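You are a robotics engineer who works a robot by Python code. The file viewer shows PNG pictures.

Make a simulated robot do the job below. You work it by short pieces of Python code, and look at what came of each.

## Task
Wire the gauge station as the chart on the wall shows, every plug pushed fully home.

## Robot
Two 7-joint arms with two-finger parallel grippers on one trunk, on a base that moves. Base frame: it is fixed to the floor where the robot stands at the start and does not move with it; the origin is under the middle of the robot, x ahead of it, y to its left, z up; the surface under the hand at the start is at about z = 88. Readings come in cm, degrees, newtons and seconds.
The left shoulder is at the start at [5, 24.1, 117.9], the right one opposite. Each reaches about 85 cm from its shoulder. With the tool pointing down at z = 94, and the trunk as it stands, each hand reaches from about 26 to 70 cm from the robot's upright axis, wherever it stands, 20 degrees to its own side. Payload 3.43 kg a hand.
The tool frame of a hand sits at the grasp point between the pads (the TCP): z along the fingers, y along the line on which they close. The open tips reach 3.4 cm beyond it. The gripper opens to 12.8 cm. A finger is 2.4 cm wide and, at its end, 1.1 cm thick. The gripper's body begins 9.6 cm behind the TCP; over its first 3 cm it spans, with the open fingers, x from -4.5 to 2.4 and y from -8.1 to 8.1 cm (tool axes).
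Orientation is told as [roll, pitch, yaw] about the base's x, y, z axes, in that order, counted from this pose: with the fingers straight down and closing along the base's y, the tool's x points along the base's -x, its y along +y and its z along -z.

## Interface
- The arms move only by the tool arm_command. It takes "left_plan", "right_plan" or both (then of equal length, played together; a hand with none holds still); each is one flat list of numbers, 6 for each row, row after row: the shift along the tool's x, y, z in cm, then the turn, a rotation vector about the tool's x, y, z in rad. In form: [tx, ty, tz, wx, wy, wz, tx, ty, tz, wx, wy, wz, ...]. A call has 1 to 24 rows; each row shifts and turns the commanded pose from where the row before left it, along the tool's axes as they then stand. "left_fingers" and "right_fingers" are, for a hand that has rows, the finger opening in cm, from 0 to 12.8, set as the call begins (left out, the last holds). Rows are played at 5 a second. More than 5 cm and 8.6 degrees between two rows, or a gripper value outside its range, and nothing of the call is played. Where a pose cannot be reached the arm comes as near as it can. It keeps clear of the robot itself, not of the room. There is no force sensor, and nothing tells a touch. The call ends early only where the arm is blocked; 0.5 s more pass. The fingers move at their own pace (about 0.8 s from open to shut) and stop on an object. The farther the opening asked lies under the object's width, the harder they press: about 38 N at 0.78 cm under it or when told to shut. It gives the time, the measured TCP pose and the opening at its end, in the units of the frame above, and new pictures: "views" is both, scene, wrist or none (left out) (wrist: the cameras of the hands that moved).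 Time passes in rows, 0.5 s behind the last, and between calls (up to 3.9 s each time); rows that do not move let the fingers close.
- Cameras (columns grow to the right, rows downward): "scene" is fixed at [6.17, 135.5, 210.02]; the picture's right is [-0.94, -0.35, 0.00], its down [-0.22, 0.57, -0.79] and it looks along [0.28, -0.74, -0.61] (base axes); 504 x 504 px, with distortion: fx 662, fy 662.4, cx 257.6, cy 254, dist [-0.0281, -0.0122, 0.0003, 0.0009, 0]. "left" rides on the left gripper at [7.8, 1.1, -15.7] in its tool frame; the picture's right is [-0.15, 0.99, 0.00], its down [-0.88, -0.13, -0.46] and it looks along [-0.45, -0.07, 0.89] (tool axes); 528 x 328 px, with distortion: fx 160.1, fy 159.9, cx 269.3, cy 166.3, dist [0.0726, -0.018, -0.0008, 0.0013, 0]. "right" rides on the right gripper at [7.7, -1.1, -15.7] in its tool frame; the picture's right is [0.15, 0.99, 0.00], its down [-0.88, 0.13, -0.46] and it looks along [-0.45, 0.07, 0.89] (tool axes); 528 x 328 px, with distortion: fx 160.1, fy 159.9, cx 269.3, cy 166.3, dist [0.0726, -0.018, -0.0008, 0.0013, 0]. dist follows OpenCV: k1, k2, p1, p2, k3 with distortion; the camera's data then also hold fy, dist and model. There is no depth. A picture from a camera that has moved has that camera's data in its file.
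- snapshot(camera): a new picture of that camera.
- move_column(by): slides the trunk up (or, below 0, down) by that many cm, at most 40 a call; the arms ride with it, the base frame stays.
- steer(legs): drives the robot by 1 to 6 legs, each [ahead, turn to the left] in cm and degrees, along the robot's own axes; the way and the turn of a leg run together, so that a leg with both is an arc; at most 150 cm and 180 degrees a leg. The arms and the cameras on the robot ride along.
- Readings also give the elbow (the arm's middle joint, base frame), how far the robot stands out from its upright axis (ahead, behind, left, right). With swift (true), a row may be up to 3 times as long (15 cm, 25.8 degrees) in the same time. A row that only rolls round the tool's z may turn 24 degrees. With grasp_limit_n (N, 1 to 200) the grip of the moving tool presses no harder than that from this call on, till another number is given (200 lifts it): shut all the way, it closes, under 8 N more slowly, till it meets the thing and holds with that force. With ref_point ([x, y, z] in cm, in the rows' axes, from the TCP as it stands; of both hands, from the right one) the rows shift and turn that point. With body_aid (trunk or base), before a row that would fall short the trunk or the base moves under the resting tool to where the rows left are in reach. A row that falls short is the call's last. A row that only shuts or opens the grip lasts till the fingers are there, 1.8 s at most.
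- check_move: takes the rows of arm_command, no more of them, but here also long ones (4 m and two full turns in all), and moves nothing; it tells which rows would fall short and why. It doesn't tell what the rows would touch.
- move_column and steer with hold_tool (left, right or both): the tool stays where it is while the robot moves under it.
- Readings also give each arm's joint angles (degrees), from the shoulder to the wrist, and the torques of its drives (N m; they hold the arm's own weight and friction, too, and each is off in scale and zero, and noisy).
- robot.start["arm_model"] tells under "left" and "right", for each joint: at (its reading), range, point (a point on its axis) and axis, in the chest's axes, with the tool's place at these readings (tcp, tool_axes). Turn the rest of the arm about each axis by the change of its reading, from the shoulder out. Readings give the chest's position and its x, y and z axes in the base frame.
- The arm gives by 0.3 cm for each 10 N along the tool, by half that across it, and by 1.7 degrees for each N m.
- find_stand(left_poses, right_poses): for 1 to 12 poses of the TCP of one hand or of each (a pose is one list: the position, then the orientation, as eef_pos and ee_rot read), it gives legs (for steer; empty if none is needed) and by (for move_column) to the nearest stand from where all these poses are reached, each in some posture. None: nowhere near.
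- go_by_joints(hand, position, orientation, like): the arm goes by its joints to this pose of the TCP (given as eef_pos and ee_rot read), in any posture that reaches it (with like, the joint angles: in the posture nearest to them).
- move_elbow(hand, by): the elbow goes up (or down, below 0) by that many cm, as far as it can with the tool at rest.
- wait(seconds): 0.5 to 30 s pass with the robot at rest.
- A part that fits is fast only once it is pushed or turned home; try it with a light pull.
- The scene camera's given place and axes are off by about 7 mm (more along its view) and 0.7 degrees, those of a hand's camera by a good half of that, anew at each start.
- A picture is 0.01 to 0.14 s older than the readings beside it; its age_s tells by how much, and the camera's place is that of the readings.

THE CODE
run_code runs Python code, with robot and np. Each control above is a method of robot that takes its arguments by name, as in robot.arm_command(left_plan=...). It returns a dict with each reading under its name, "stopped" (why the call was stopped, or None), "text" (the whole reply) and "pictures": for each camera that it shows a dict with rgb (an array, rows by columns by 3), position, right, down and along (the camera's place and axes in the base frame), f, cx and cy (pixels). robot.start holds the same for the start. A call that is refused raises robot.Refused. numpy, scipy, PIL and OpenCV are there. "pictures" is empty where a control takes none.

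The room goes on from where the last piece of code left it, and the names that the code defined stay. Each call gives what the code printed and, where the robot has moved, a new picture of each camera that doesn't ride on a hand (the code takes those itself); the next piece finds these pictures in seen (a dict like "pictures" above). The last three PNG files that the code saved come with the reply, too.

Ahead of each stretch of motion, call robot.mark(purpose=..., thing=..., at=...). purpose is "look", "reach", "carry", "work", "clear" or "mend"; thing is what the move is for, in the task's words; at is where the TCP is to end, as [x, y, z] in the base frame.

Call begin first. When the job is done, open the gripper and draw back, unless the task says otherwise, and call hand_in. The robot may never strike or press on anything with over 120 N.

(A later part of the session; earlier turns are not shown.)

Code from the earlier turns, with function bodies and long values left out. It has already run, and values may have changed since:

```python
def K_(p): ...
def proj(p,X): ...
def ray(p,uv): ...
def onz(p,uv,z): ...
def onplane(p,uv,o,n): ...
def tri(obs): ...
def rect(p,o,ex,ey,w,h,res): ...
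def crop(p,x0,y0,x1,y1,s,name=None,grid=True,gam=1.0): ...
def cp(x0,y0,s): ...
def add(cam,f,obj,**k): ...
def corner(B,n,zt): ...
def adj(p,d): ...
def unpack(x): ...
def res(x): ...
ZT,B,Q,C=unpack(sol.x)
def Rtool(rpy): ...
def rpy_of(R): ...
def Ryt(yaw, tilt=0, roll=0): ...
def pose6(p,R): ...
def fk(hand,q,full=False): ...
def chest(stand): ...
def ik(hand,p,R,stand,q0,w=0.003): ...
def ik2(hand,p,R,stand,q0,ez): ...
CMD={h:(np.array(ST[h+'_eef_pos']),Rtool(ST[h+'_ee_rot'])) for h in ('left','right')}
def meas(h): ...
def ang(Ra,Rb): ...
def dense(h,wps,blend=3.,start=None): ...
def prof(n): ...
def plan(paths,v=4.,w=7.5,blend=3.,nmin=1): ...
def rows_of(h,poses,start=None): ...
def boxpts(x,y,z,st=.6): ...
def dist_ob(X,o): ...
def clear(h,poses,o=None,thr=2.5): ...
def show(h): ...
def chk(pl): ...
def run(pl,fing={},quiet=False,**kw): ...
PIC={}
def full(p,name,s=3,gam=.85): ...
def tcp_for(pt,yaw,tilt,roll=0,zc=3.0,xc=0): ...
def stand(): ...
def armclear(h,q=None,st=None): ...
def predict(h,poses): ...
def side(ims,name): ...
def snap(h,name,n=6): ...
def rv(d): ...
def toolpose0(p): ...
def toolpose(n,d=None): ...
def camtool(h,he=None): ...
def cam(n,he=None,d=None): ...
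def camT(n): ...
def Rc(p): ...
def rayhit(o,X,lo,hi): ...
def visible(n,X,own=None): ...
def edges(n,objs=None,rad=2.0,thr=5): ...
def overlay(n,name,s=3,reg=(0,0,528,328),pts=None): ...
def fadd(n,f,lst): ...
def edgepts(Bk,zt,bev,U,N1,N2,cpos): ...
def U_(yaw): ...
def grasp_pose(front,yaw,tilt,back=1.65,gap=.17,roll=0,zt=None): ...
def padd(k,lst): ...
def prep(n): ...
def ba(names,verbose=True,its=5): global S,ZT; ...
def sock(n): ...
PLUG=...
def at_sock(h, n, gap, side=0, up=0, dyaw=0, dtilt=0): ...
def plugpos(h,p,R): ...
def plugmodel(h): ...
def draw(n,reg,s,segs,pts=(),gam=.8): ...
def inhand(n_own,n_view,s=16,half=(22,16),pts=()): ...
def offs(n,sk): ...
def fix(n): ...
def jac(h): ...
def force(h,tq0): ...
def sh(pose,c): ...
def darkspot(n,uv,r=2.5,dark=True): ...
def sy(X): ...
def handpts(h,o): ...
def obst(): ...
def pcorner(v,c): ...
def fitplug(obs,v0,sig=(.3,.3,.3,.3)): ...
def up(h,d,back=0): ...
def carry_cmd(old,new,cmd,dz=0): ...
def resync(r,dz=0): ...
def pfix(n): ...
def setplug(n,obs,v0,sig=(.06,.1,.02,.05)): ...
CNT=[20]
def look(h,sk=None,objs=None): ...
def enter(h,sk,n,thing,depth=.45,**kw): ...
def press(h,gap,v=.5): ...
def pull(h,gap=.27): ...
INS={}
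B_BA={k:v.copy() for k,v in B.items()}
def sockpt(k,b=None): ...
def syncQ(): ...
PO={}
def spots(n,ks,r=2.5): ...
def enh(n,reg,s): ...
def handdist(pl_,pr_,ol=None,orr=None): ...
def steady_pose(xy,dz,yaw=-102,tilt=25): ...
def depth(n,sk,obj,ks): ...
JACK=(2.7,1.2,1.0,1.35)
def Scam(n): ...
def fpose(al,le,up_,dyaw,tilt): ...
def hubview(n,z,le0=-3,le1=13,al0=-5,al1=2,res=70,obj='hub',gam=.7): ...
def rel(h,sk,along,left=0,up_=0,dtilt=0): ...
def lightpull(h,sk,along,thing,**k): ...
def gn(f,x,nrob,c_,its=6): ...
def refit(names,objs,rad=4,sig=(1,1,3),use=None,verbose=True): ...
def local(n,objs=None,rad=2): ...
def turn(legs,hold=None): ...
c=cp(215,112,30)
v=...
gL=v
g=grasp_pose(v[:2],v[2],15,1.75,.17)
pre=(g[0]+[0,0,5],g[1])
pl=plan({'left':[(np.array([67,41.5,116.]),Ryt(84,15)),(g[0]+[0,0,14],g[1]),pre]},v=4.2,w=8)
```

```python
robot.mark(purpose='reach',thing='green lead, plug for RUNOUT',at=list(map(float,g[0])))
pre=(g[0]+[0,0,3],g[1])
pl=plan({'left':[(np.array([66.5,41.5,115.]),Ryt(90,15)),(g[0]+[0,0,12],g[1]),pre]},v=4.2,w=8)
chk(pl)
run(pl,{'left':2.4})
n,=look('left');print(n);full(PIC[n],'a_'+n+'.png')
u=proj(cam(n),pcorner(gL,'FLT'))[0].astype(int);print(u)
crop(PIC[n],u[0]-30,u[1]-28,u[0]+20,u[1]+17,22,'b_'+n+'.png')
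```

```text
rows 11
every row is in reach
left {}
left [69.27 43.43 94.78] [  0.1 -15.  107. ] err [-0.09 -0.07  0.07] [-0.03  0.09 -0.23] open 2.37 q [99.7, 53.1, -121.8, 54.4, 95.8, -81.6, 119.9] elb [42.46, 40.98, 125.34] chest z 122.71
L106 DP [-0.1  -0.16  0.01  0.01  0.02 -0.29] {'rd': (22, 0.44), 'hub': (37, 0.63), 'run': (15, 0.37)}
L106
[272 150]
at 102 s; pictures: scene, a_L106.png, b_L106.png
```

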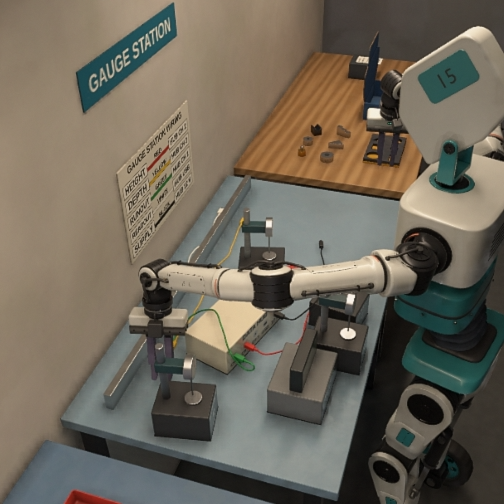

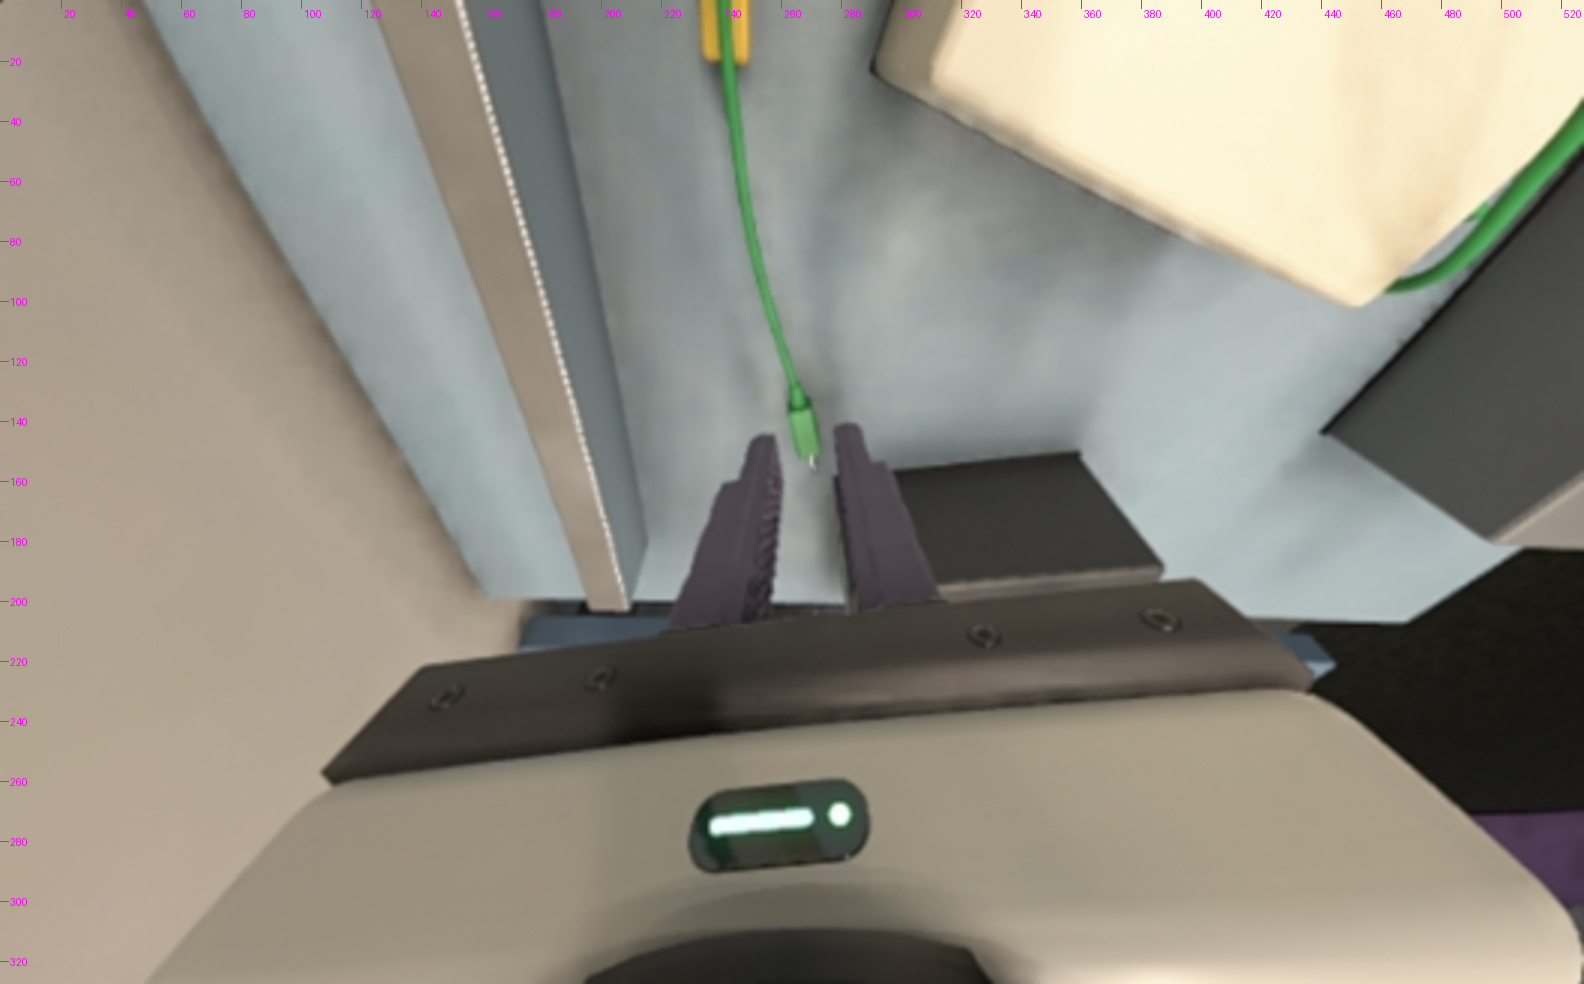

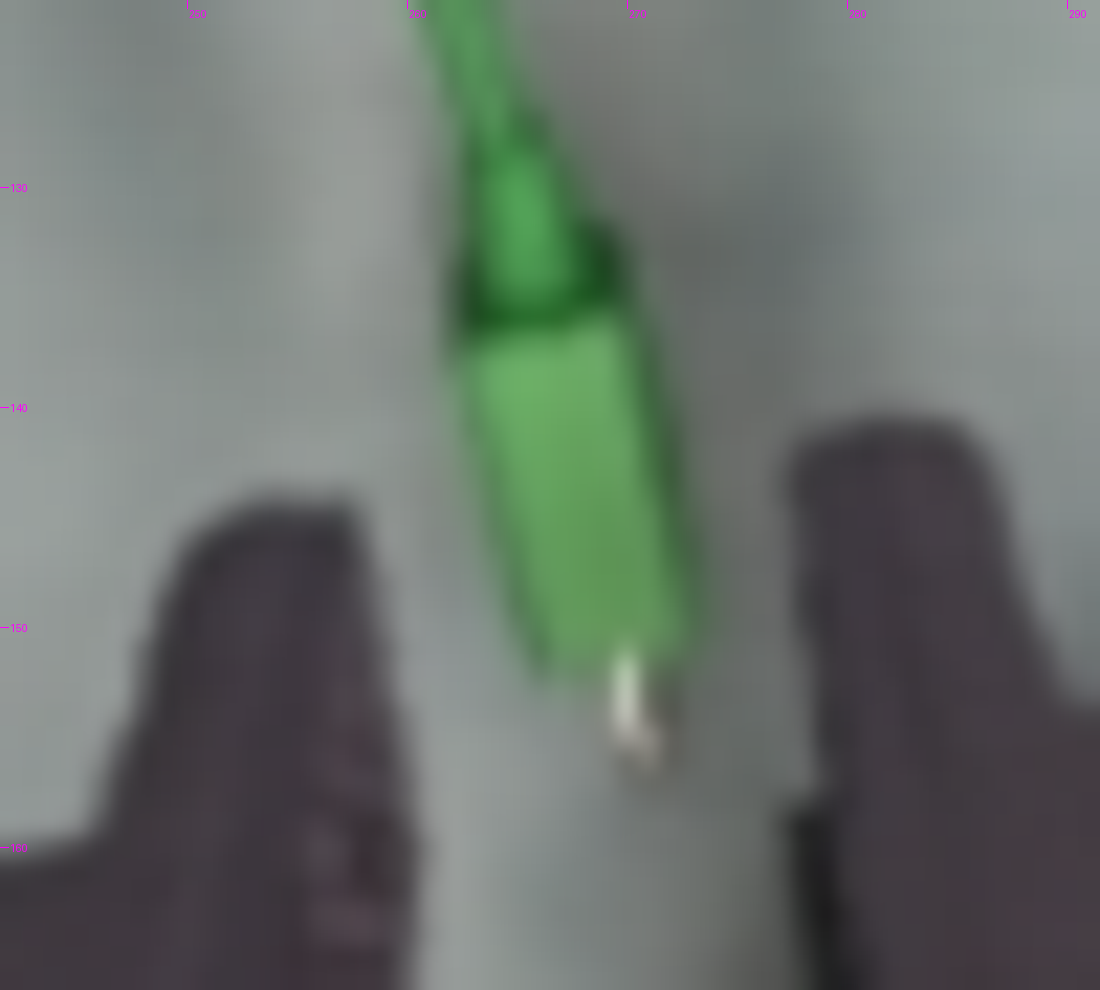

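```python
CNT[0]=110;print(PO.get('L106'))
c=cp(u[0]-30,u[1]-28,22)
v=fitplug([(n,k,c(*uv)) for k,uv in (('BRT',(460,355)),('BLT',(625,318)),('FRT',(535,683)),('FLT',(695,655)),('tip',(650,778)),('BLb',(615,222)))],[68.6,46,107,*JACK],(.05,.05,.02,.05))
gL=v;cfix=pfix(n);print(cfix)
g=sh(grasp_pose(v[:2],v[2],15,1.78,.15),cfix);print(g[0],clear('left',[g]))
```

```text
None
plug [ 68.38  46.17 109.79   2.7    1.15   1.     1.36] res 0.5
[ 0.21  0.21 -0.16]
[69.49 43.88 91.53] {('finger', 'table'): (-0.01, 0)}
at 102 s; pictures: none, as the robot has not moved
```

```python
g=sh(grasp_pose(v[:2],v[2],15,1.78,.2),cfix)
robot.mark(purpose='reach',thing='green lead, plug for RUNOUT',at=list(map(float,g[0])))
run(plan({'left':[(g[0]+[0,0,1.3],g[1]),g]},v=1.5,blend=.6,nmin=4))
run({'left':[g]*3},{'left':0})
n,=look('left');print(n)
crop(PIC[n],244,112,294,157,22,'b_'+n+'.png')
```

```text
left [69.45 43.7  91.79] [  0.2 -15.  109.7] err [-0.04 -0.18  0.21] [-0.07  0.18 -0.04] open 2.37 q [94.5, 51.2, -120.6, 49.8, 97.0, -79.0, 120.7] elb [43.04, 39.9, 123.42] chest z 122.71
left [69.45 43.7  91.79] [  0.2 -15.  109.7] err [-0.04 -0.18  0.21] [-0.07  0.18 -0.04] open 1.07 q [94.5, 51.2, -120.7, 49.8, 97.0, -79.0, 120.8] elb [43.04, 39.9, 123.42] chest z 122.71
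L111 DP [-0.01  0.02 -0.    0.   -0.   -0.13] {'rd': (14, 0.51), 'hub': (22, 0.75), 'run': (12, 0.17)}
L111
at 104 s; pictures: scene, b_L111.png
```

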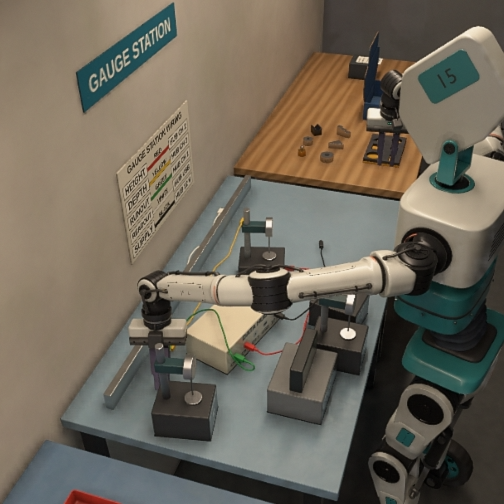

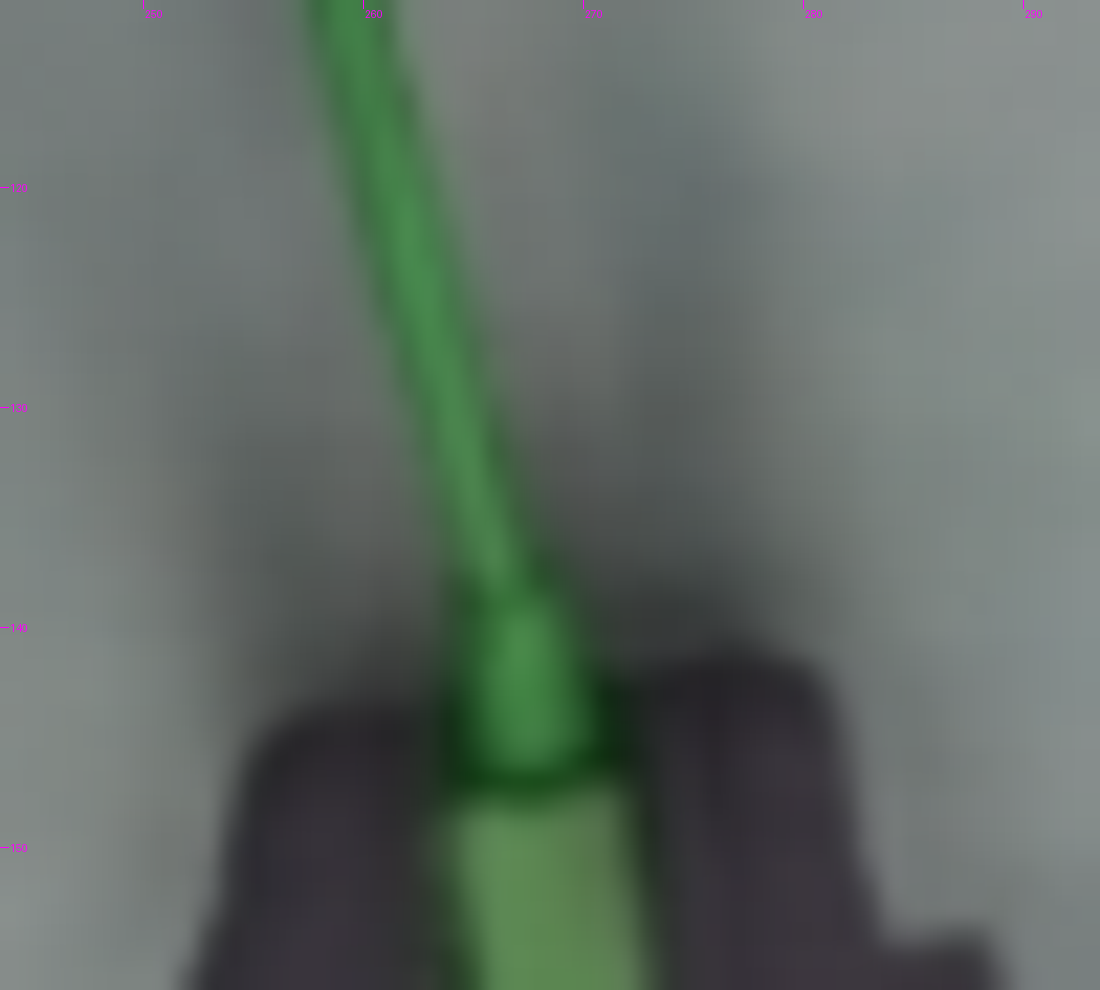

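```python
crop(PIC[n],248,134,292,178,24,'c_'+n+'.png')
```

```text
at 104 s; pictures: c_L111.png
```

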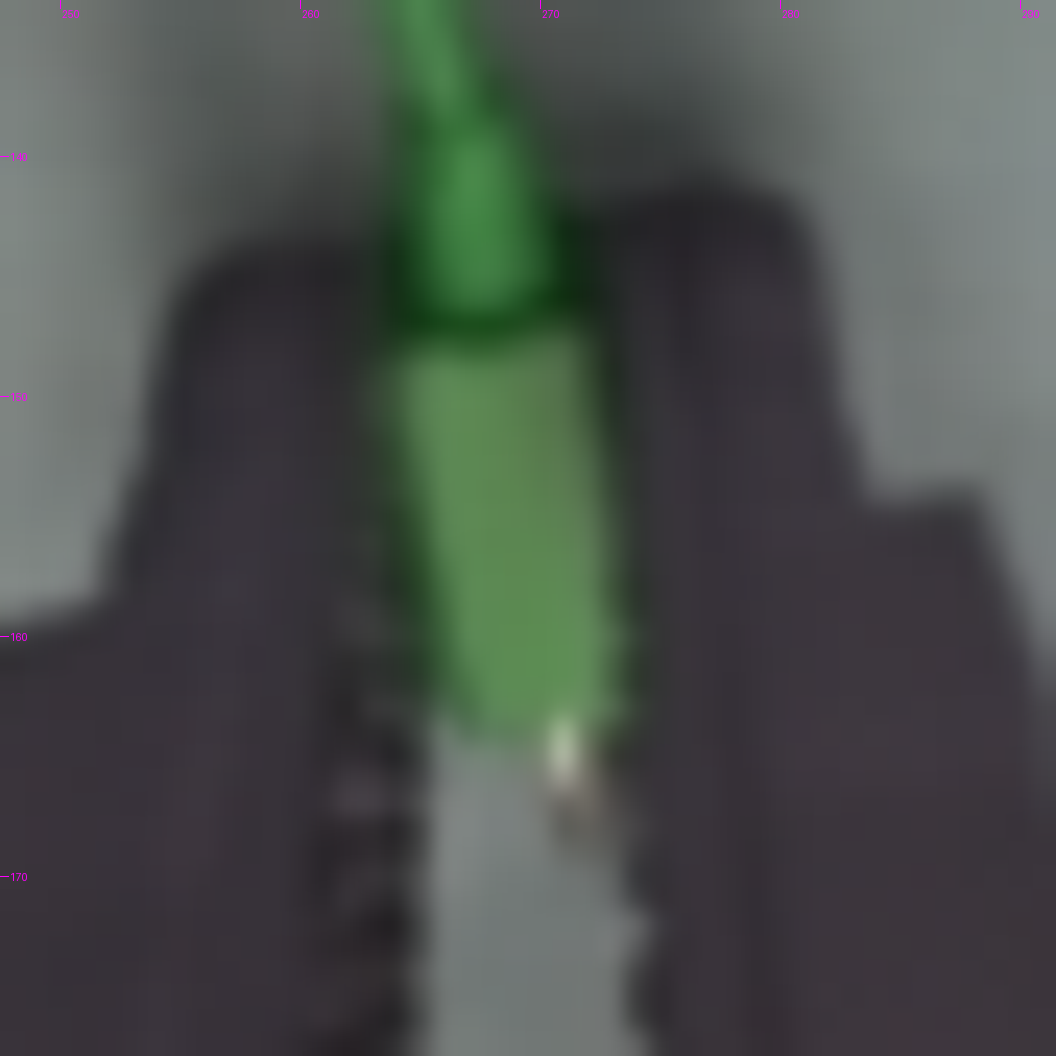

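```python
c=cp(248,134,24)
v=setplug(n,[(k,c(*uv)) for k,uv in (('BRT',(390,360)),('BLT',(590,330)),('FRT',(460,748)),('FLT',(640,722)),('tip',(590,850)))],[68.38,46.17,109.8,*JACK])
print(PLUG['left'])
a=at_sock('left','runs',2.6)
p0,R0=CMD['left']
wps=[(p0+[0,-.5,9],R0),(np.array([66,41,110.]),Ryt(92,15)),(np.array([52,42,112.]),Ryt(42,15)),(a[0]+[-1.2,-.8,11],Ryt(18,15)),(a[0]+[0,0,3],a[1]),a]
pl=plan({'left':wps},v=4.0,w=8.2,blend=4)
chk(pl);predict('left',pl['left']);print(a[0])
```

```text
plug [ 68.47  46.29 109.85   2.7    1.07   1.     1.36] res 0.43
F [-1.77 -0.04  3.87] tilt 15.0469359224938 yaw in hand 0.1901410504393334
{'F': array([-1.77,  0.  ,  3.87]), 'tilt': np.float64(15.0469359224938), 'roll': 0, 'pin': np.float64(1.3583198509717196), 'dims': (np.float64(2.700792838029789), np.float64(1.0657941354020346), np.float64(0.9993129297374632))}
rows 18
every row is in reach
left {('finger', 'table'): (1.62, 0)}
pred left [ 131.  123. -122.  118.   66.  -89.   26.] 0.0 [ 13.  51. 112.] {}
[47.9  48.26 95.23]
at 104 s; pictures: scene
```

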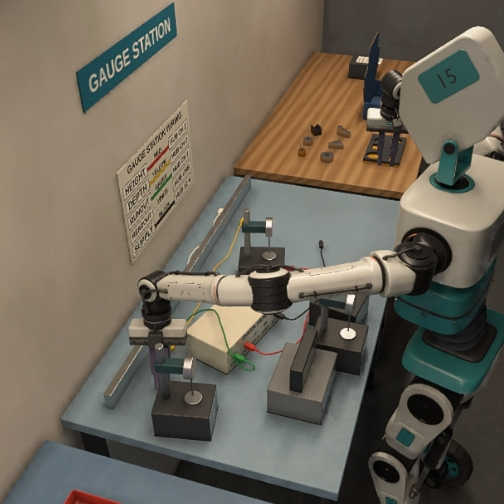

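```python
robot.mark(purpose='carry',thing='green lead to RUNOUT',at=list(map(float,at_sock('left','runs',0)[0])))
run(pl)
n,s_,t_=look('left','runs');full(PIC[n],'a_'+n+'.png')
uv=proj(cam(n),Q['runs'])[0].astype(int)
side([crop(PIC[n],uv[0]-25,uv[1]-35,uv[0]+25,uv[1]+20,14),draw(n,(uv[0]-25,uv[1]-35,uv[0]+25,uv[1]+20),14,[],[Q['runs'],toolpose(n)[0]+toolpose(n)[1]@PLUG['left']['F']])],'b_'+n+'.png')
```

```text
left [47.98 48.18 95.4 ] [  0.2 -15.   15. ] err [ 0.08 -0.08  0.17] [0.17 0.1  0.18] open 1.05 q [118.1, 119.2, -115.7, 117.8, 70.3, -82.4, 29.3] elb [12.5, 51.79, 115.7] chest z 122.68
L112 DP [-0.1   0.05 -0.05  0.07  0.07  0.02] {'rd': (33, 0.16), 'hub': (54, 0.28), 'run': (7, 0.06)}
L112 runs shoulder (along,left,up) [-2.71  0.08  0.12] tip [-1.35  0.08  0.12] est-cmd [-0.11  0.08  0.12]
at 108 s; pictures: scene, a_L112.png, b_L112.png
```

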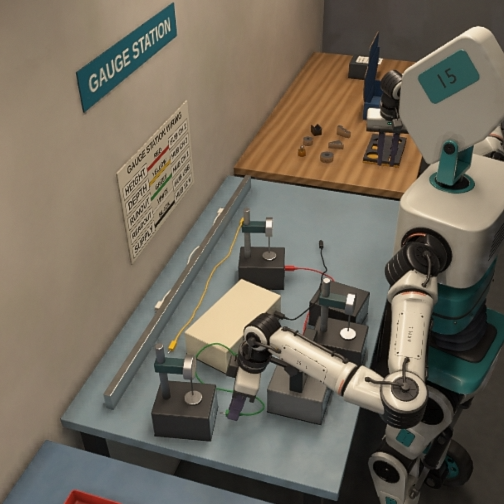

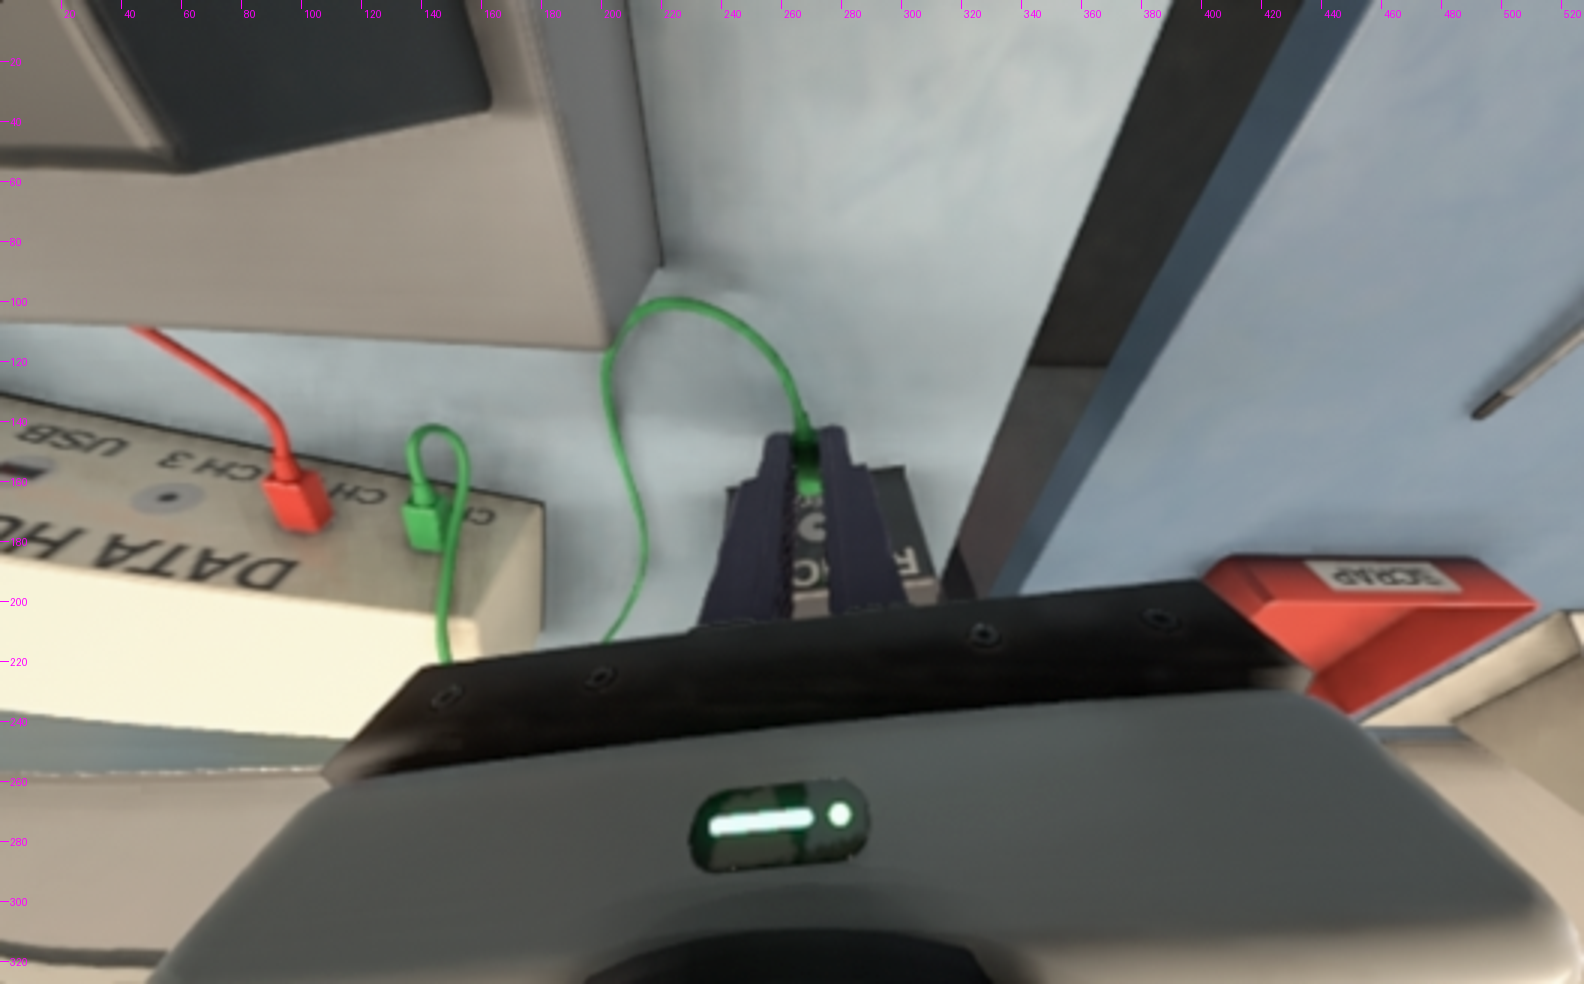

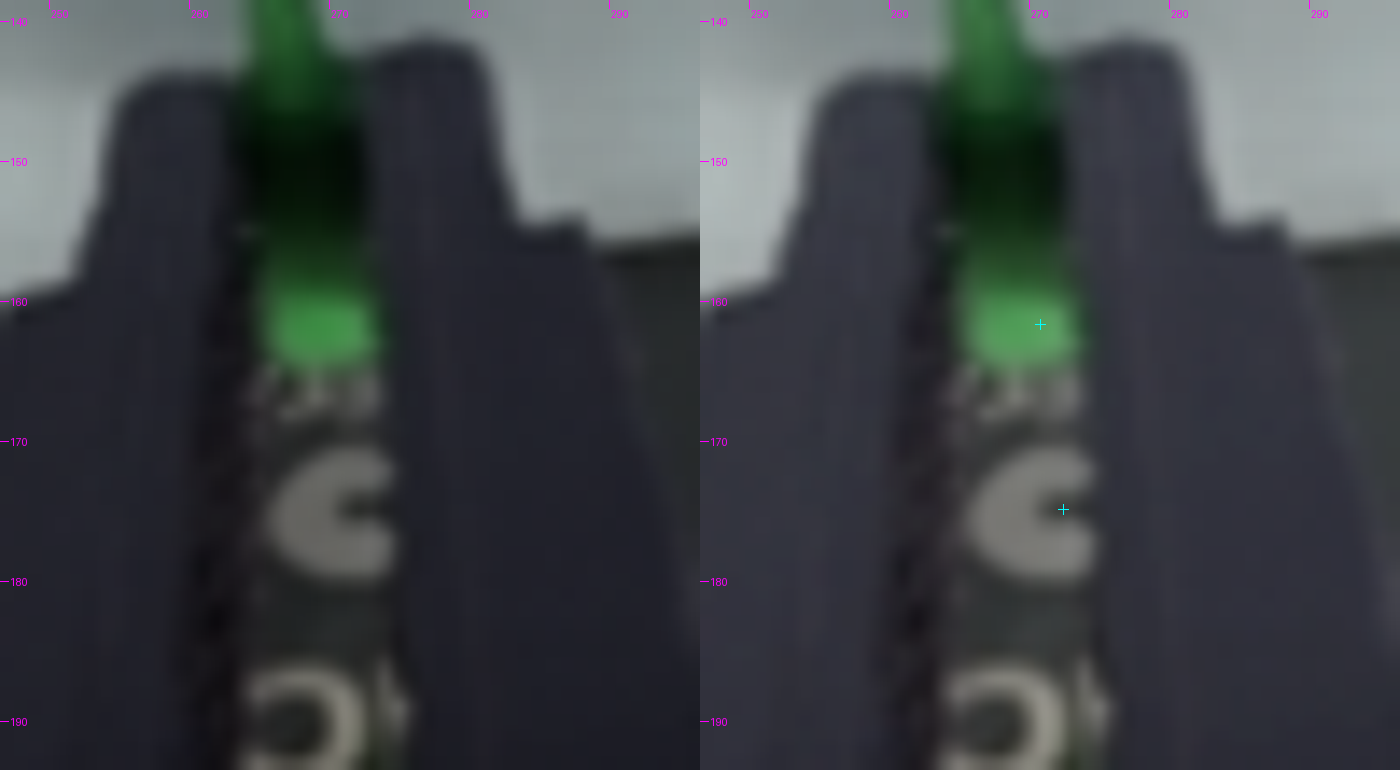

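```python
snap('scene','S112',16);S=Scam('S112')
t,R=toolpose(n);F=t+R@PLUG['left']['F']
uv=proj(S,F)[0].astype(int)
side([crop(PIC['S112'],uv[0]-25,uv[1]-22,uv[0]+25,uv[1]+22,14,gam=.7),inhand(n,'S112',14,(25,22),[Q['runs']])],'c_'+n+'.png')
side([enh(n,(255,136,285,182),18),inhand(n,n,18,(15,23),[Q['runs']])],'d_'+n+'.png')
```

```text
at 108 s; pictures: c_L112.png, d_L112.png
```

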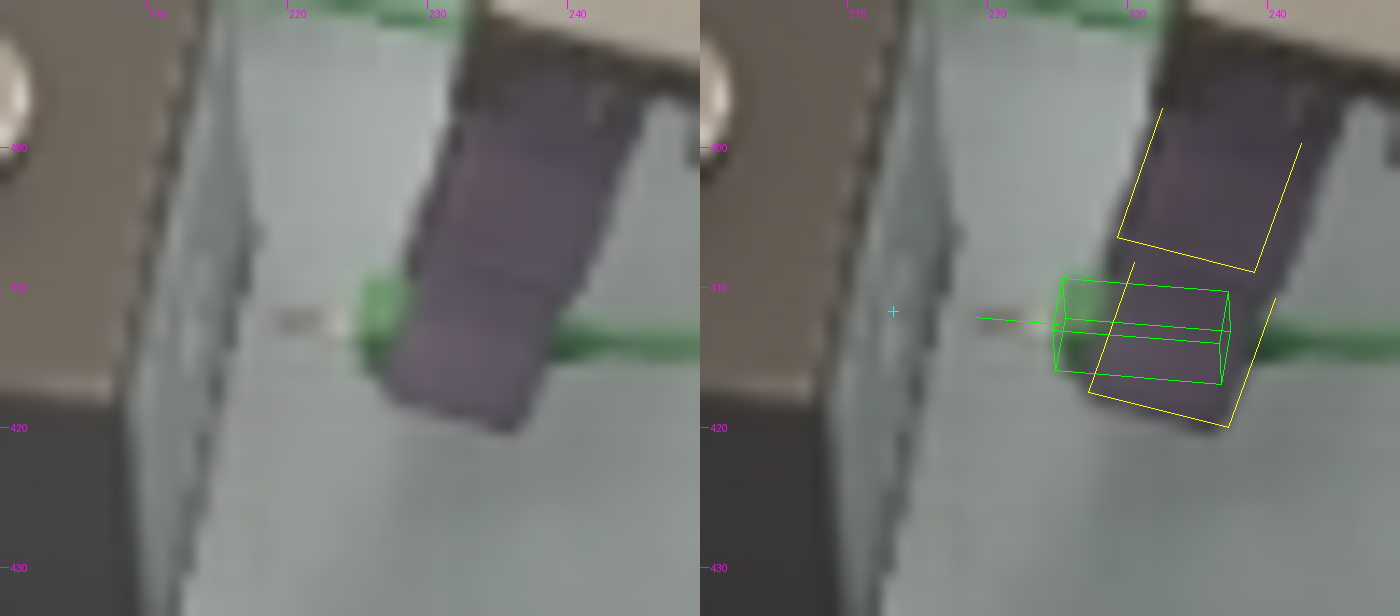

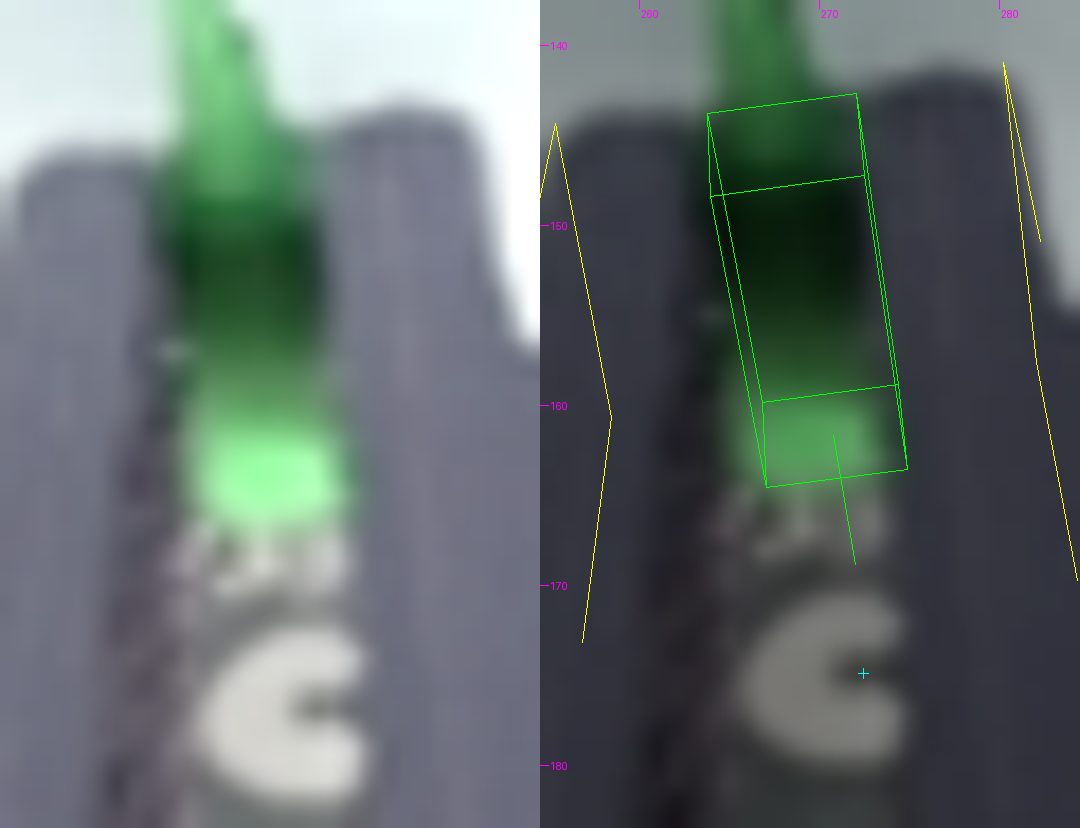

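```python
n,Fz,tip=enter('left','runs',n,'green plug into RUNOUT',depth=.5)
side([enh(n,(250,136,290,190),16),inhand(n,n,16,(20,27),[Q['runs']])],'d_'+n+'.png')
```

```text
left [49.54 48.82 95.17] [  0.3 -14.5  14.7] err [-0.17  0.15  0.06] [ 0.14  0.6  -0.1 ] open 1.05 q [118.2, 115.5, -116.9, 114.0, 71.5, -81.1, 29.1] elb [14.13, 52.23, 116.31] chest z 122.67
force [ 5.42 -0.    1.61] 5.2419308142982235
L113 DP [-0.1  -0.1   0.04  0.    0.   -0.02] {'rd': (29, 0.32), 'hub': (54, 0.28), 'run': (9, 0.05)}
L113 runs shoulder (along,left,up) [-1.05 -0.   -0.1 ] tip [ 0.31 -0.01 -0.11] est-cmd [-0.3   0.07  0.02]
at 110 s; pictures: scene, d_L113.png
```

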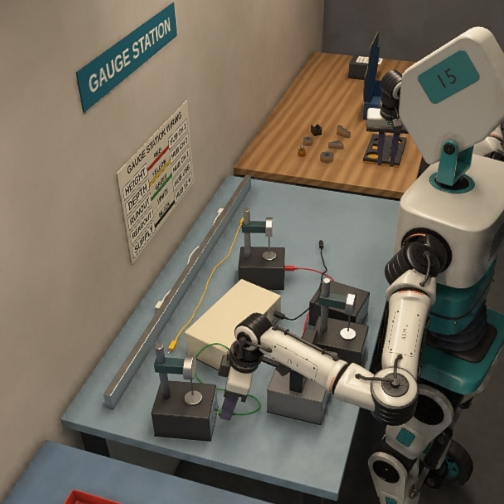

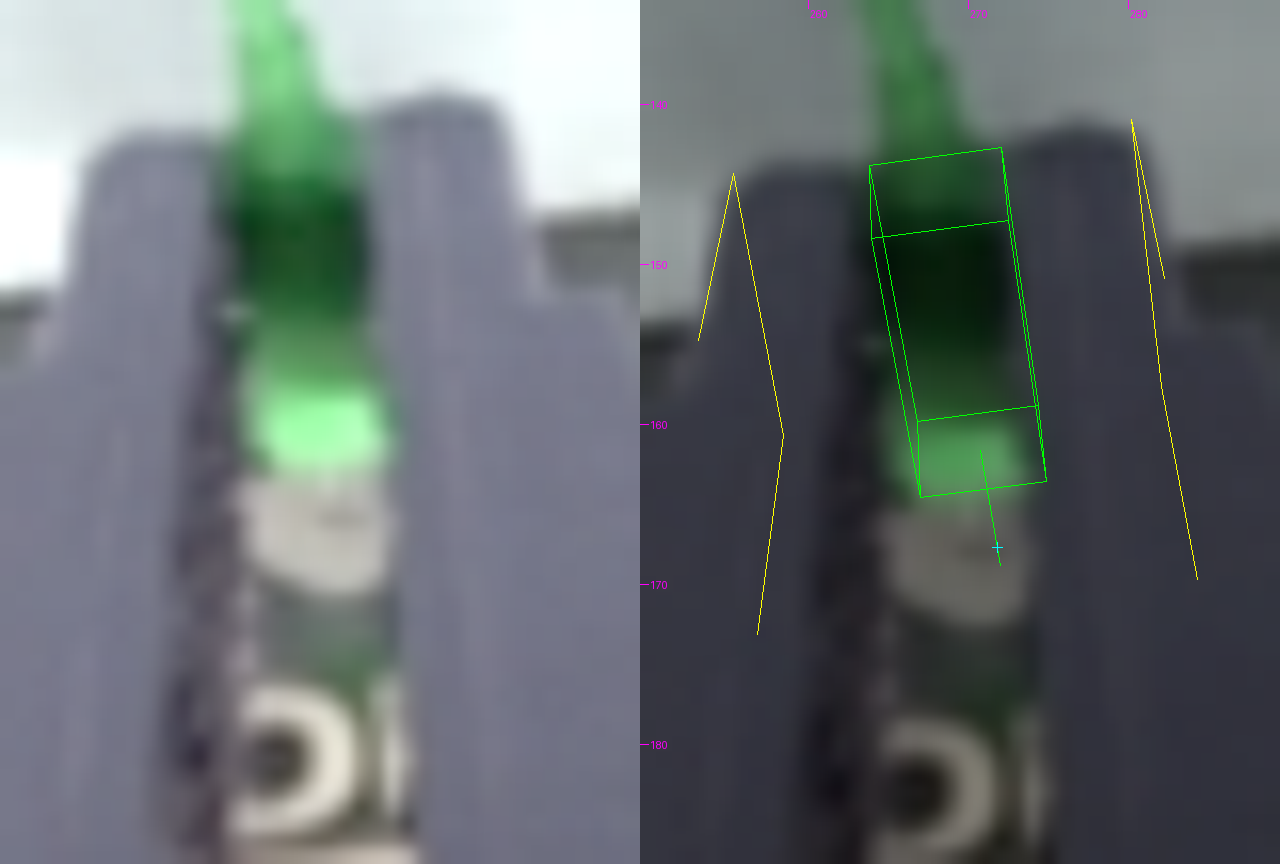

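```python
snap('scene','S113',16);S=Scam('S113')
t,R=toolpose(n);F=t+R@PLUG['left']['F']
uv=proj(S,F)[0].astype(int)
side([crop(PIC['S113'],uv[0]-20,uv[1]-20,uv[0]+20,uv[1]+20,16,gam=.7),inhand(n,'S113',16,(20,20),[Q['runs']])],'c_'+n+'.png')
refit([n],['run'],2);offs(n,'runs')
```

```text
run [53.05 49.6  14.88] moved [-0.   -0.01  0.  ]
L113 DP [-0.1  -0.1   0.04  0.    0.   -0.02] {'rd': (29, 0.32), 'hub': (54, 0.27), 'run': (9, 0.04)}
L113 runs shoulder (along,left,up) [-1.04 -0.   -0.1 ] tip [ 0.32 -0.   -0.11] est-cmd [-0.29  0.07  0.02]
at 110 s; pictures: c_L113.png
```

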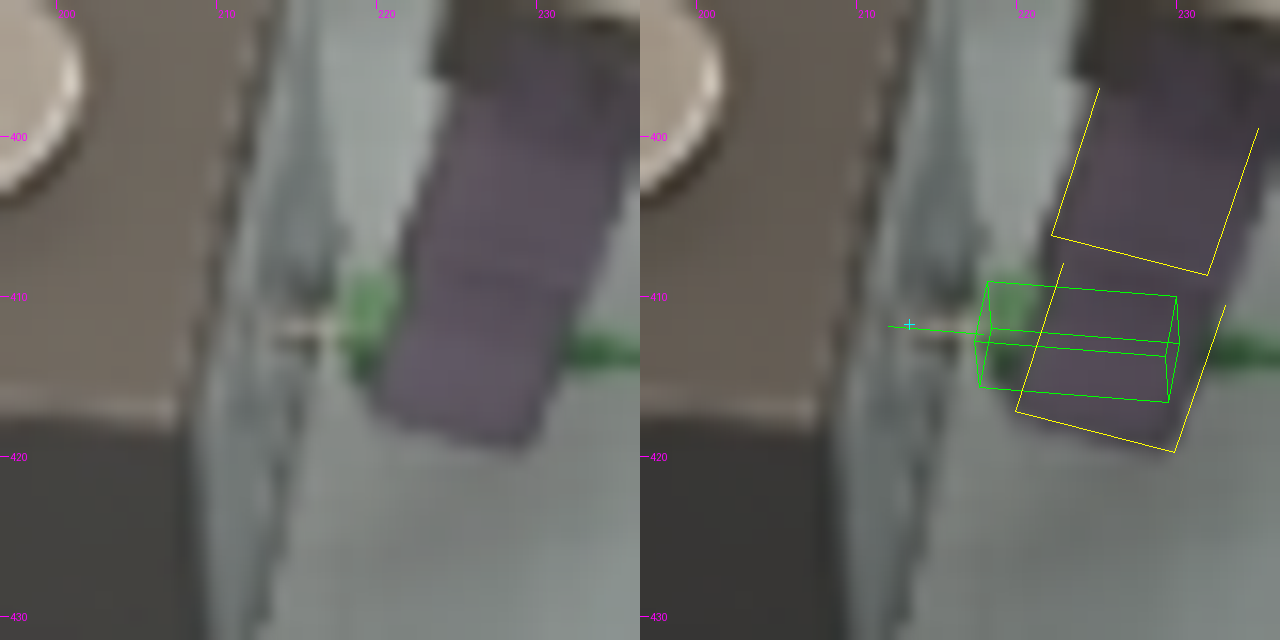

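```python
n,Fz,s_=press('left',-.15,.6)
if s_[0]>-.6 and Fz<9:
    n,Fz,s_=press('left',-.85,.5)
refit([n],['run'],2);offs(n,'runs')
snap('scene','S'+n,16);S=Scam('S'+n)
t,R=toolpose(n);F=t+R@PLUG['left']['F']
uv=proj(S,F)[0].astype(int)
side([crop(PIC['S'+n],uv[0]-20,uv[1]-20,uv[0]+20,uv[1]+20,16,gam=.7),inhand(n,'S'+n,16,(20,20),[Q['runs']])],'c_'+n+'.png')
side([enh(n,(250,136,290,190),16),inhand(n,n,16,(20,27),[Q['runs']])],'d_'+n+'.png')
```

```text
left [50.14 48.91 95.18] [  0.5 -14.1  14.8] err [-0.54 -0.01  0.07] [0.23 1.04 0.05] open 1.05 q [118.2, 113.5, -117.5, 112.1, 72.3, -80.8, 29.3] elb [15.28, 52.63, 116.69] chest z 122.77
force [9.68 0.66 5.54] 9.530088602498319
L114 DP [-0.11 -0.12  0.03  0.01  0.01 -0.04] {'rd': (26, 0.29), 'hub': (51, 0.29), 'run': (13, 0.09)}
L114 runs shoulder (along,left,up) [-0.41 -0.01 -0.08] tip [ 0.94 -0.01 -0.1 ] est-cmd [-0.67  0.07  0.04]
run [53.09 49.6  15.54] moved [ 0.04 -0.    0.67]
L114 DP [-0.11 -0.12  0.03  0.01  0.01 -0.04] {'rd': (26, 0.28), 'hub': (51, 0.29), 'run': (13, 0.07)}
L114 runs shoulder (along,left,up) [-0.45  0.01 -0.08] tip [ 0.91 -0.01 -0.1 ] est-cmd [-0.67  0.08  0.04]
at 111 s; pictures: scene, c_L114.png, d_L114.png
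```

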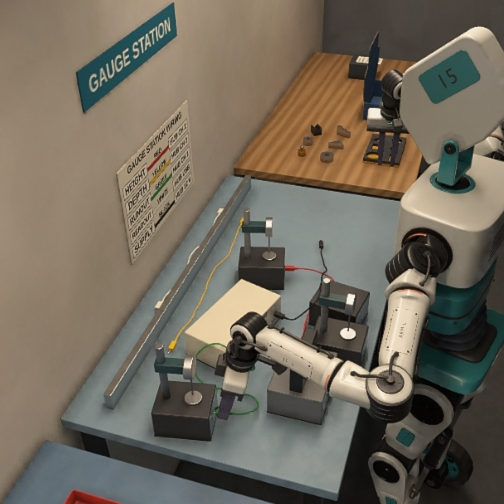

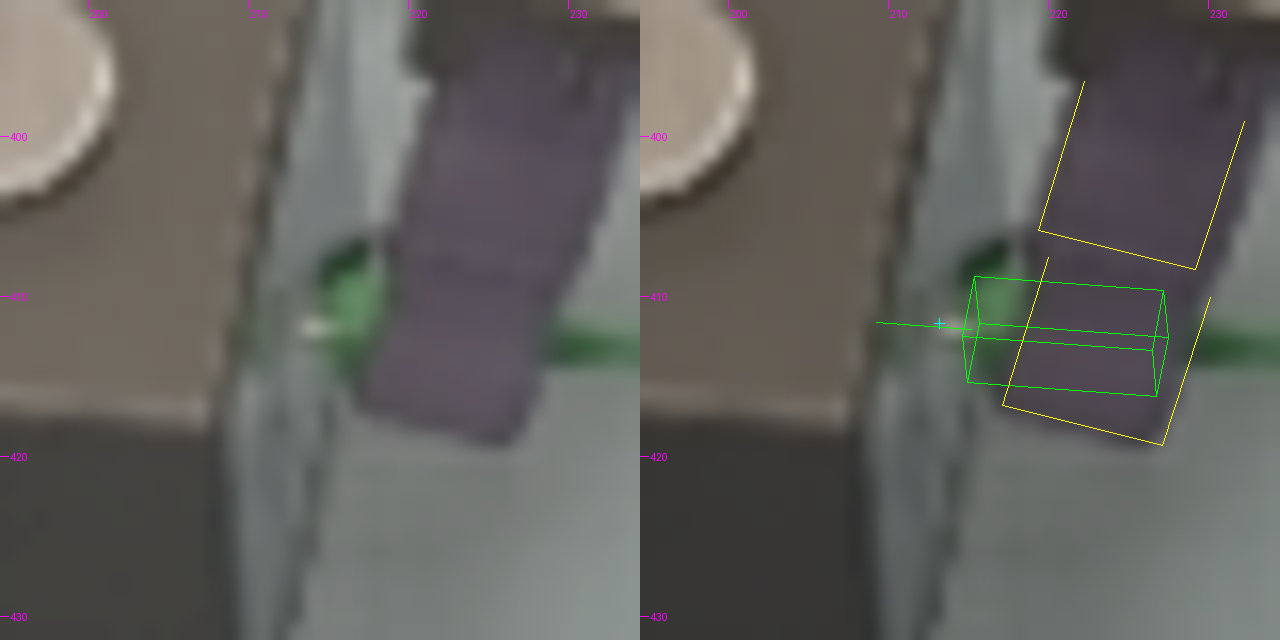

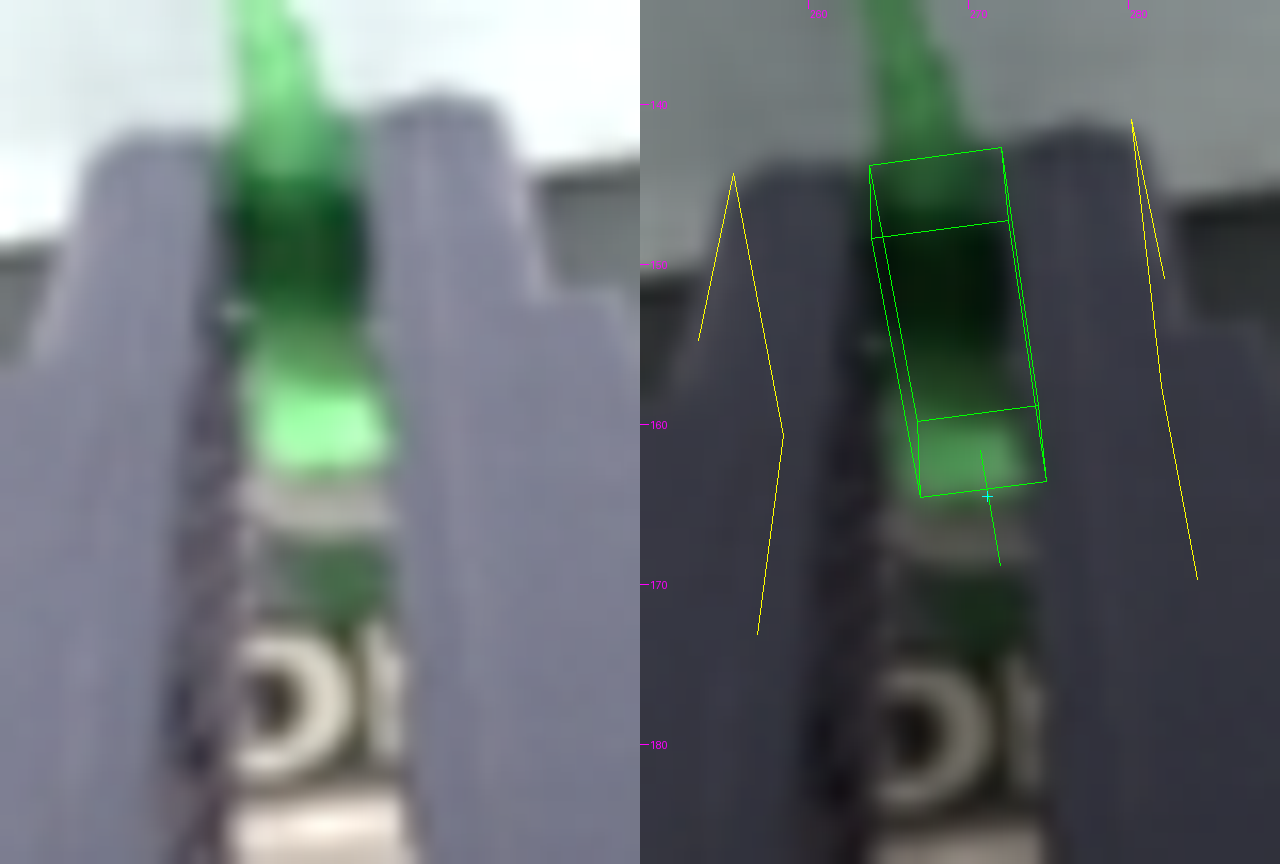

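```python
import cv2
def scshift(n0,n1,reg):
    a=PIC[n0]['f32'].mean(2).astype(np.float32);b=PIC[n1]['f32'].mean(2).astype(np.float32)
    m=np.zeros(a.shape,np.uint8);m[reg[1]:reg[3],reg[0]:reg[2]]=1
    T=a[reg[1]:reg[3],reg[0]:reg[2]];W=np.array([[1,0,reg[0]],[0,1,reg[1]]],np.float32)
    cc,W=cv2.findTransformECC(T,b,W,cv2.MOTION_TRANSLATION,(3,100,1e-6),None,1)
    return np.round(W[:,2]-reg[:2],2),round(cc,3)
print(scshift('S112','SL114',(148,405,175,442)),scshift('S112','SL114',(192,420,218,446)),scshift('S112','SL114',(150,340,198,380)))
```

```text
(array([ 0.02, -0.01]), 0.999) (array([ 0.24, -0.25]), 0.976) (array([-0.01,  0.03]), 0.999)
at 111 s; pictures: none, as the robot has not moved
```

```python
B['run'][:3]=B_BA['run'][:3];syncQ()
sk,c_,kw,thing=INS['left'];INS['left']=(sk,c_,dict(up=-.15,dtilt=1.0),thing)
n,Fz,s_=press('left',-.85,.5)
def after(n,h,sk,ref='S112',regs=((148,405,175,442),(150,340,198,380)),half=20):
    global S
    snap('scene','S'+n,16);S=Scam('S'+n)
    t,R=toolpose(n);F=t+R@PLUG[h]['F'];uv=proj(S,F)[0].astype(int)
    side([crop(PIC['S'+n],uv[0]-half,uv[1]-half,uv[0]+half,uv[1]+half,16,gam=.7),inhand(n,'S'+n,16,(half,half),[sock(sk)[0]])],'c_'+n+'.png')
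    uv=proj(cam(n),F)[0].astype(int)
    side([enh(n,(uv[0]-20,uv[1]-27,uv[0]+20,uv[1]+27),16),inhand(n,n,16,(20,27),[sock(sk)[0]])],'d_'+n+'.png')
    for r in regs: print(scshift(ref,'S'+n,r))
after(n,'left','runs')
```

```text
left [50.65 48.96 95.1 ] [  0.4 -15.1  14.9] err [-0.65 -0.13  0.19] [0.13 1.01 0.13] open 1.05 q [118.1, 113.3, -117.8, 111.9, 71.8, -79.6, 29.5] elb [15.46, 52.63, 116.72] chest z 122.76
force [14.65  1.16  1.07] 14.457389741052792
L115 DP [-0.14 -0.07  0.02 -0.01  0.   -0.17] {'rd': (23, 0.25), 'hub': (55, 0.33), 'run': (16, 0.12)}
L115 runs shoulder (along,left,up) [ 0.08 -0.   -0.04] tip [ 1.44 -0.   -0.04] est-cmd [-0.88  0.07  0.23]
(array([ 0.02, -0.  ]), 0.999)
(array([-0.01, -0.01]), 0.997)
at 112 s; pictures: scene, c_L115.png, d_L115.png
```

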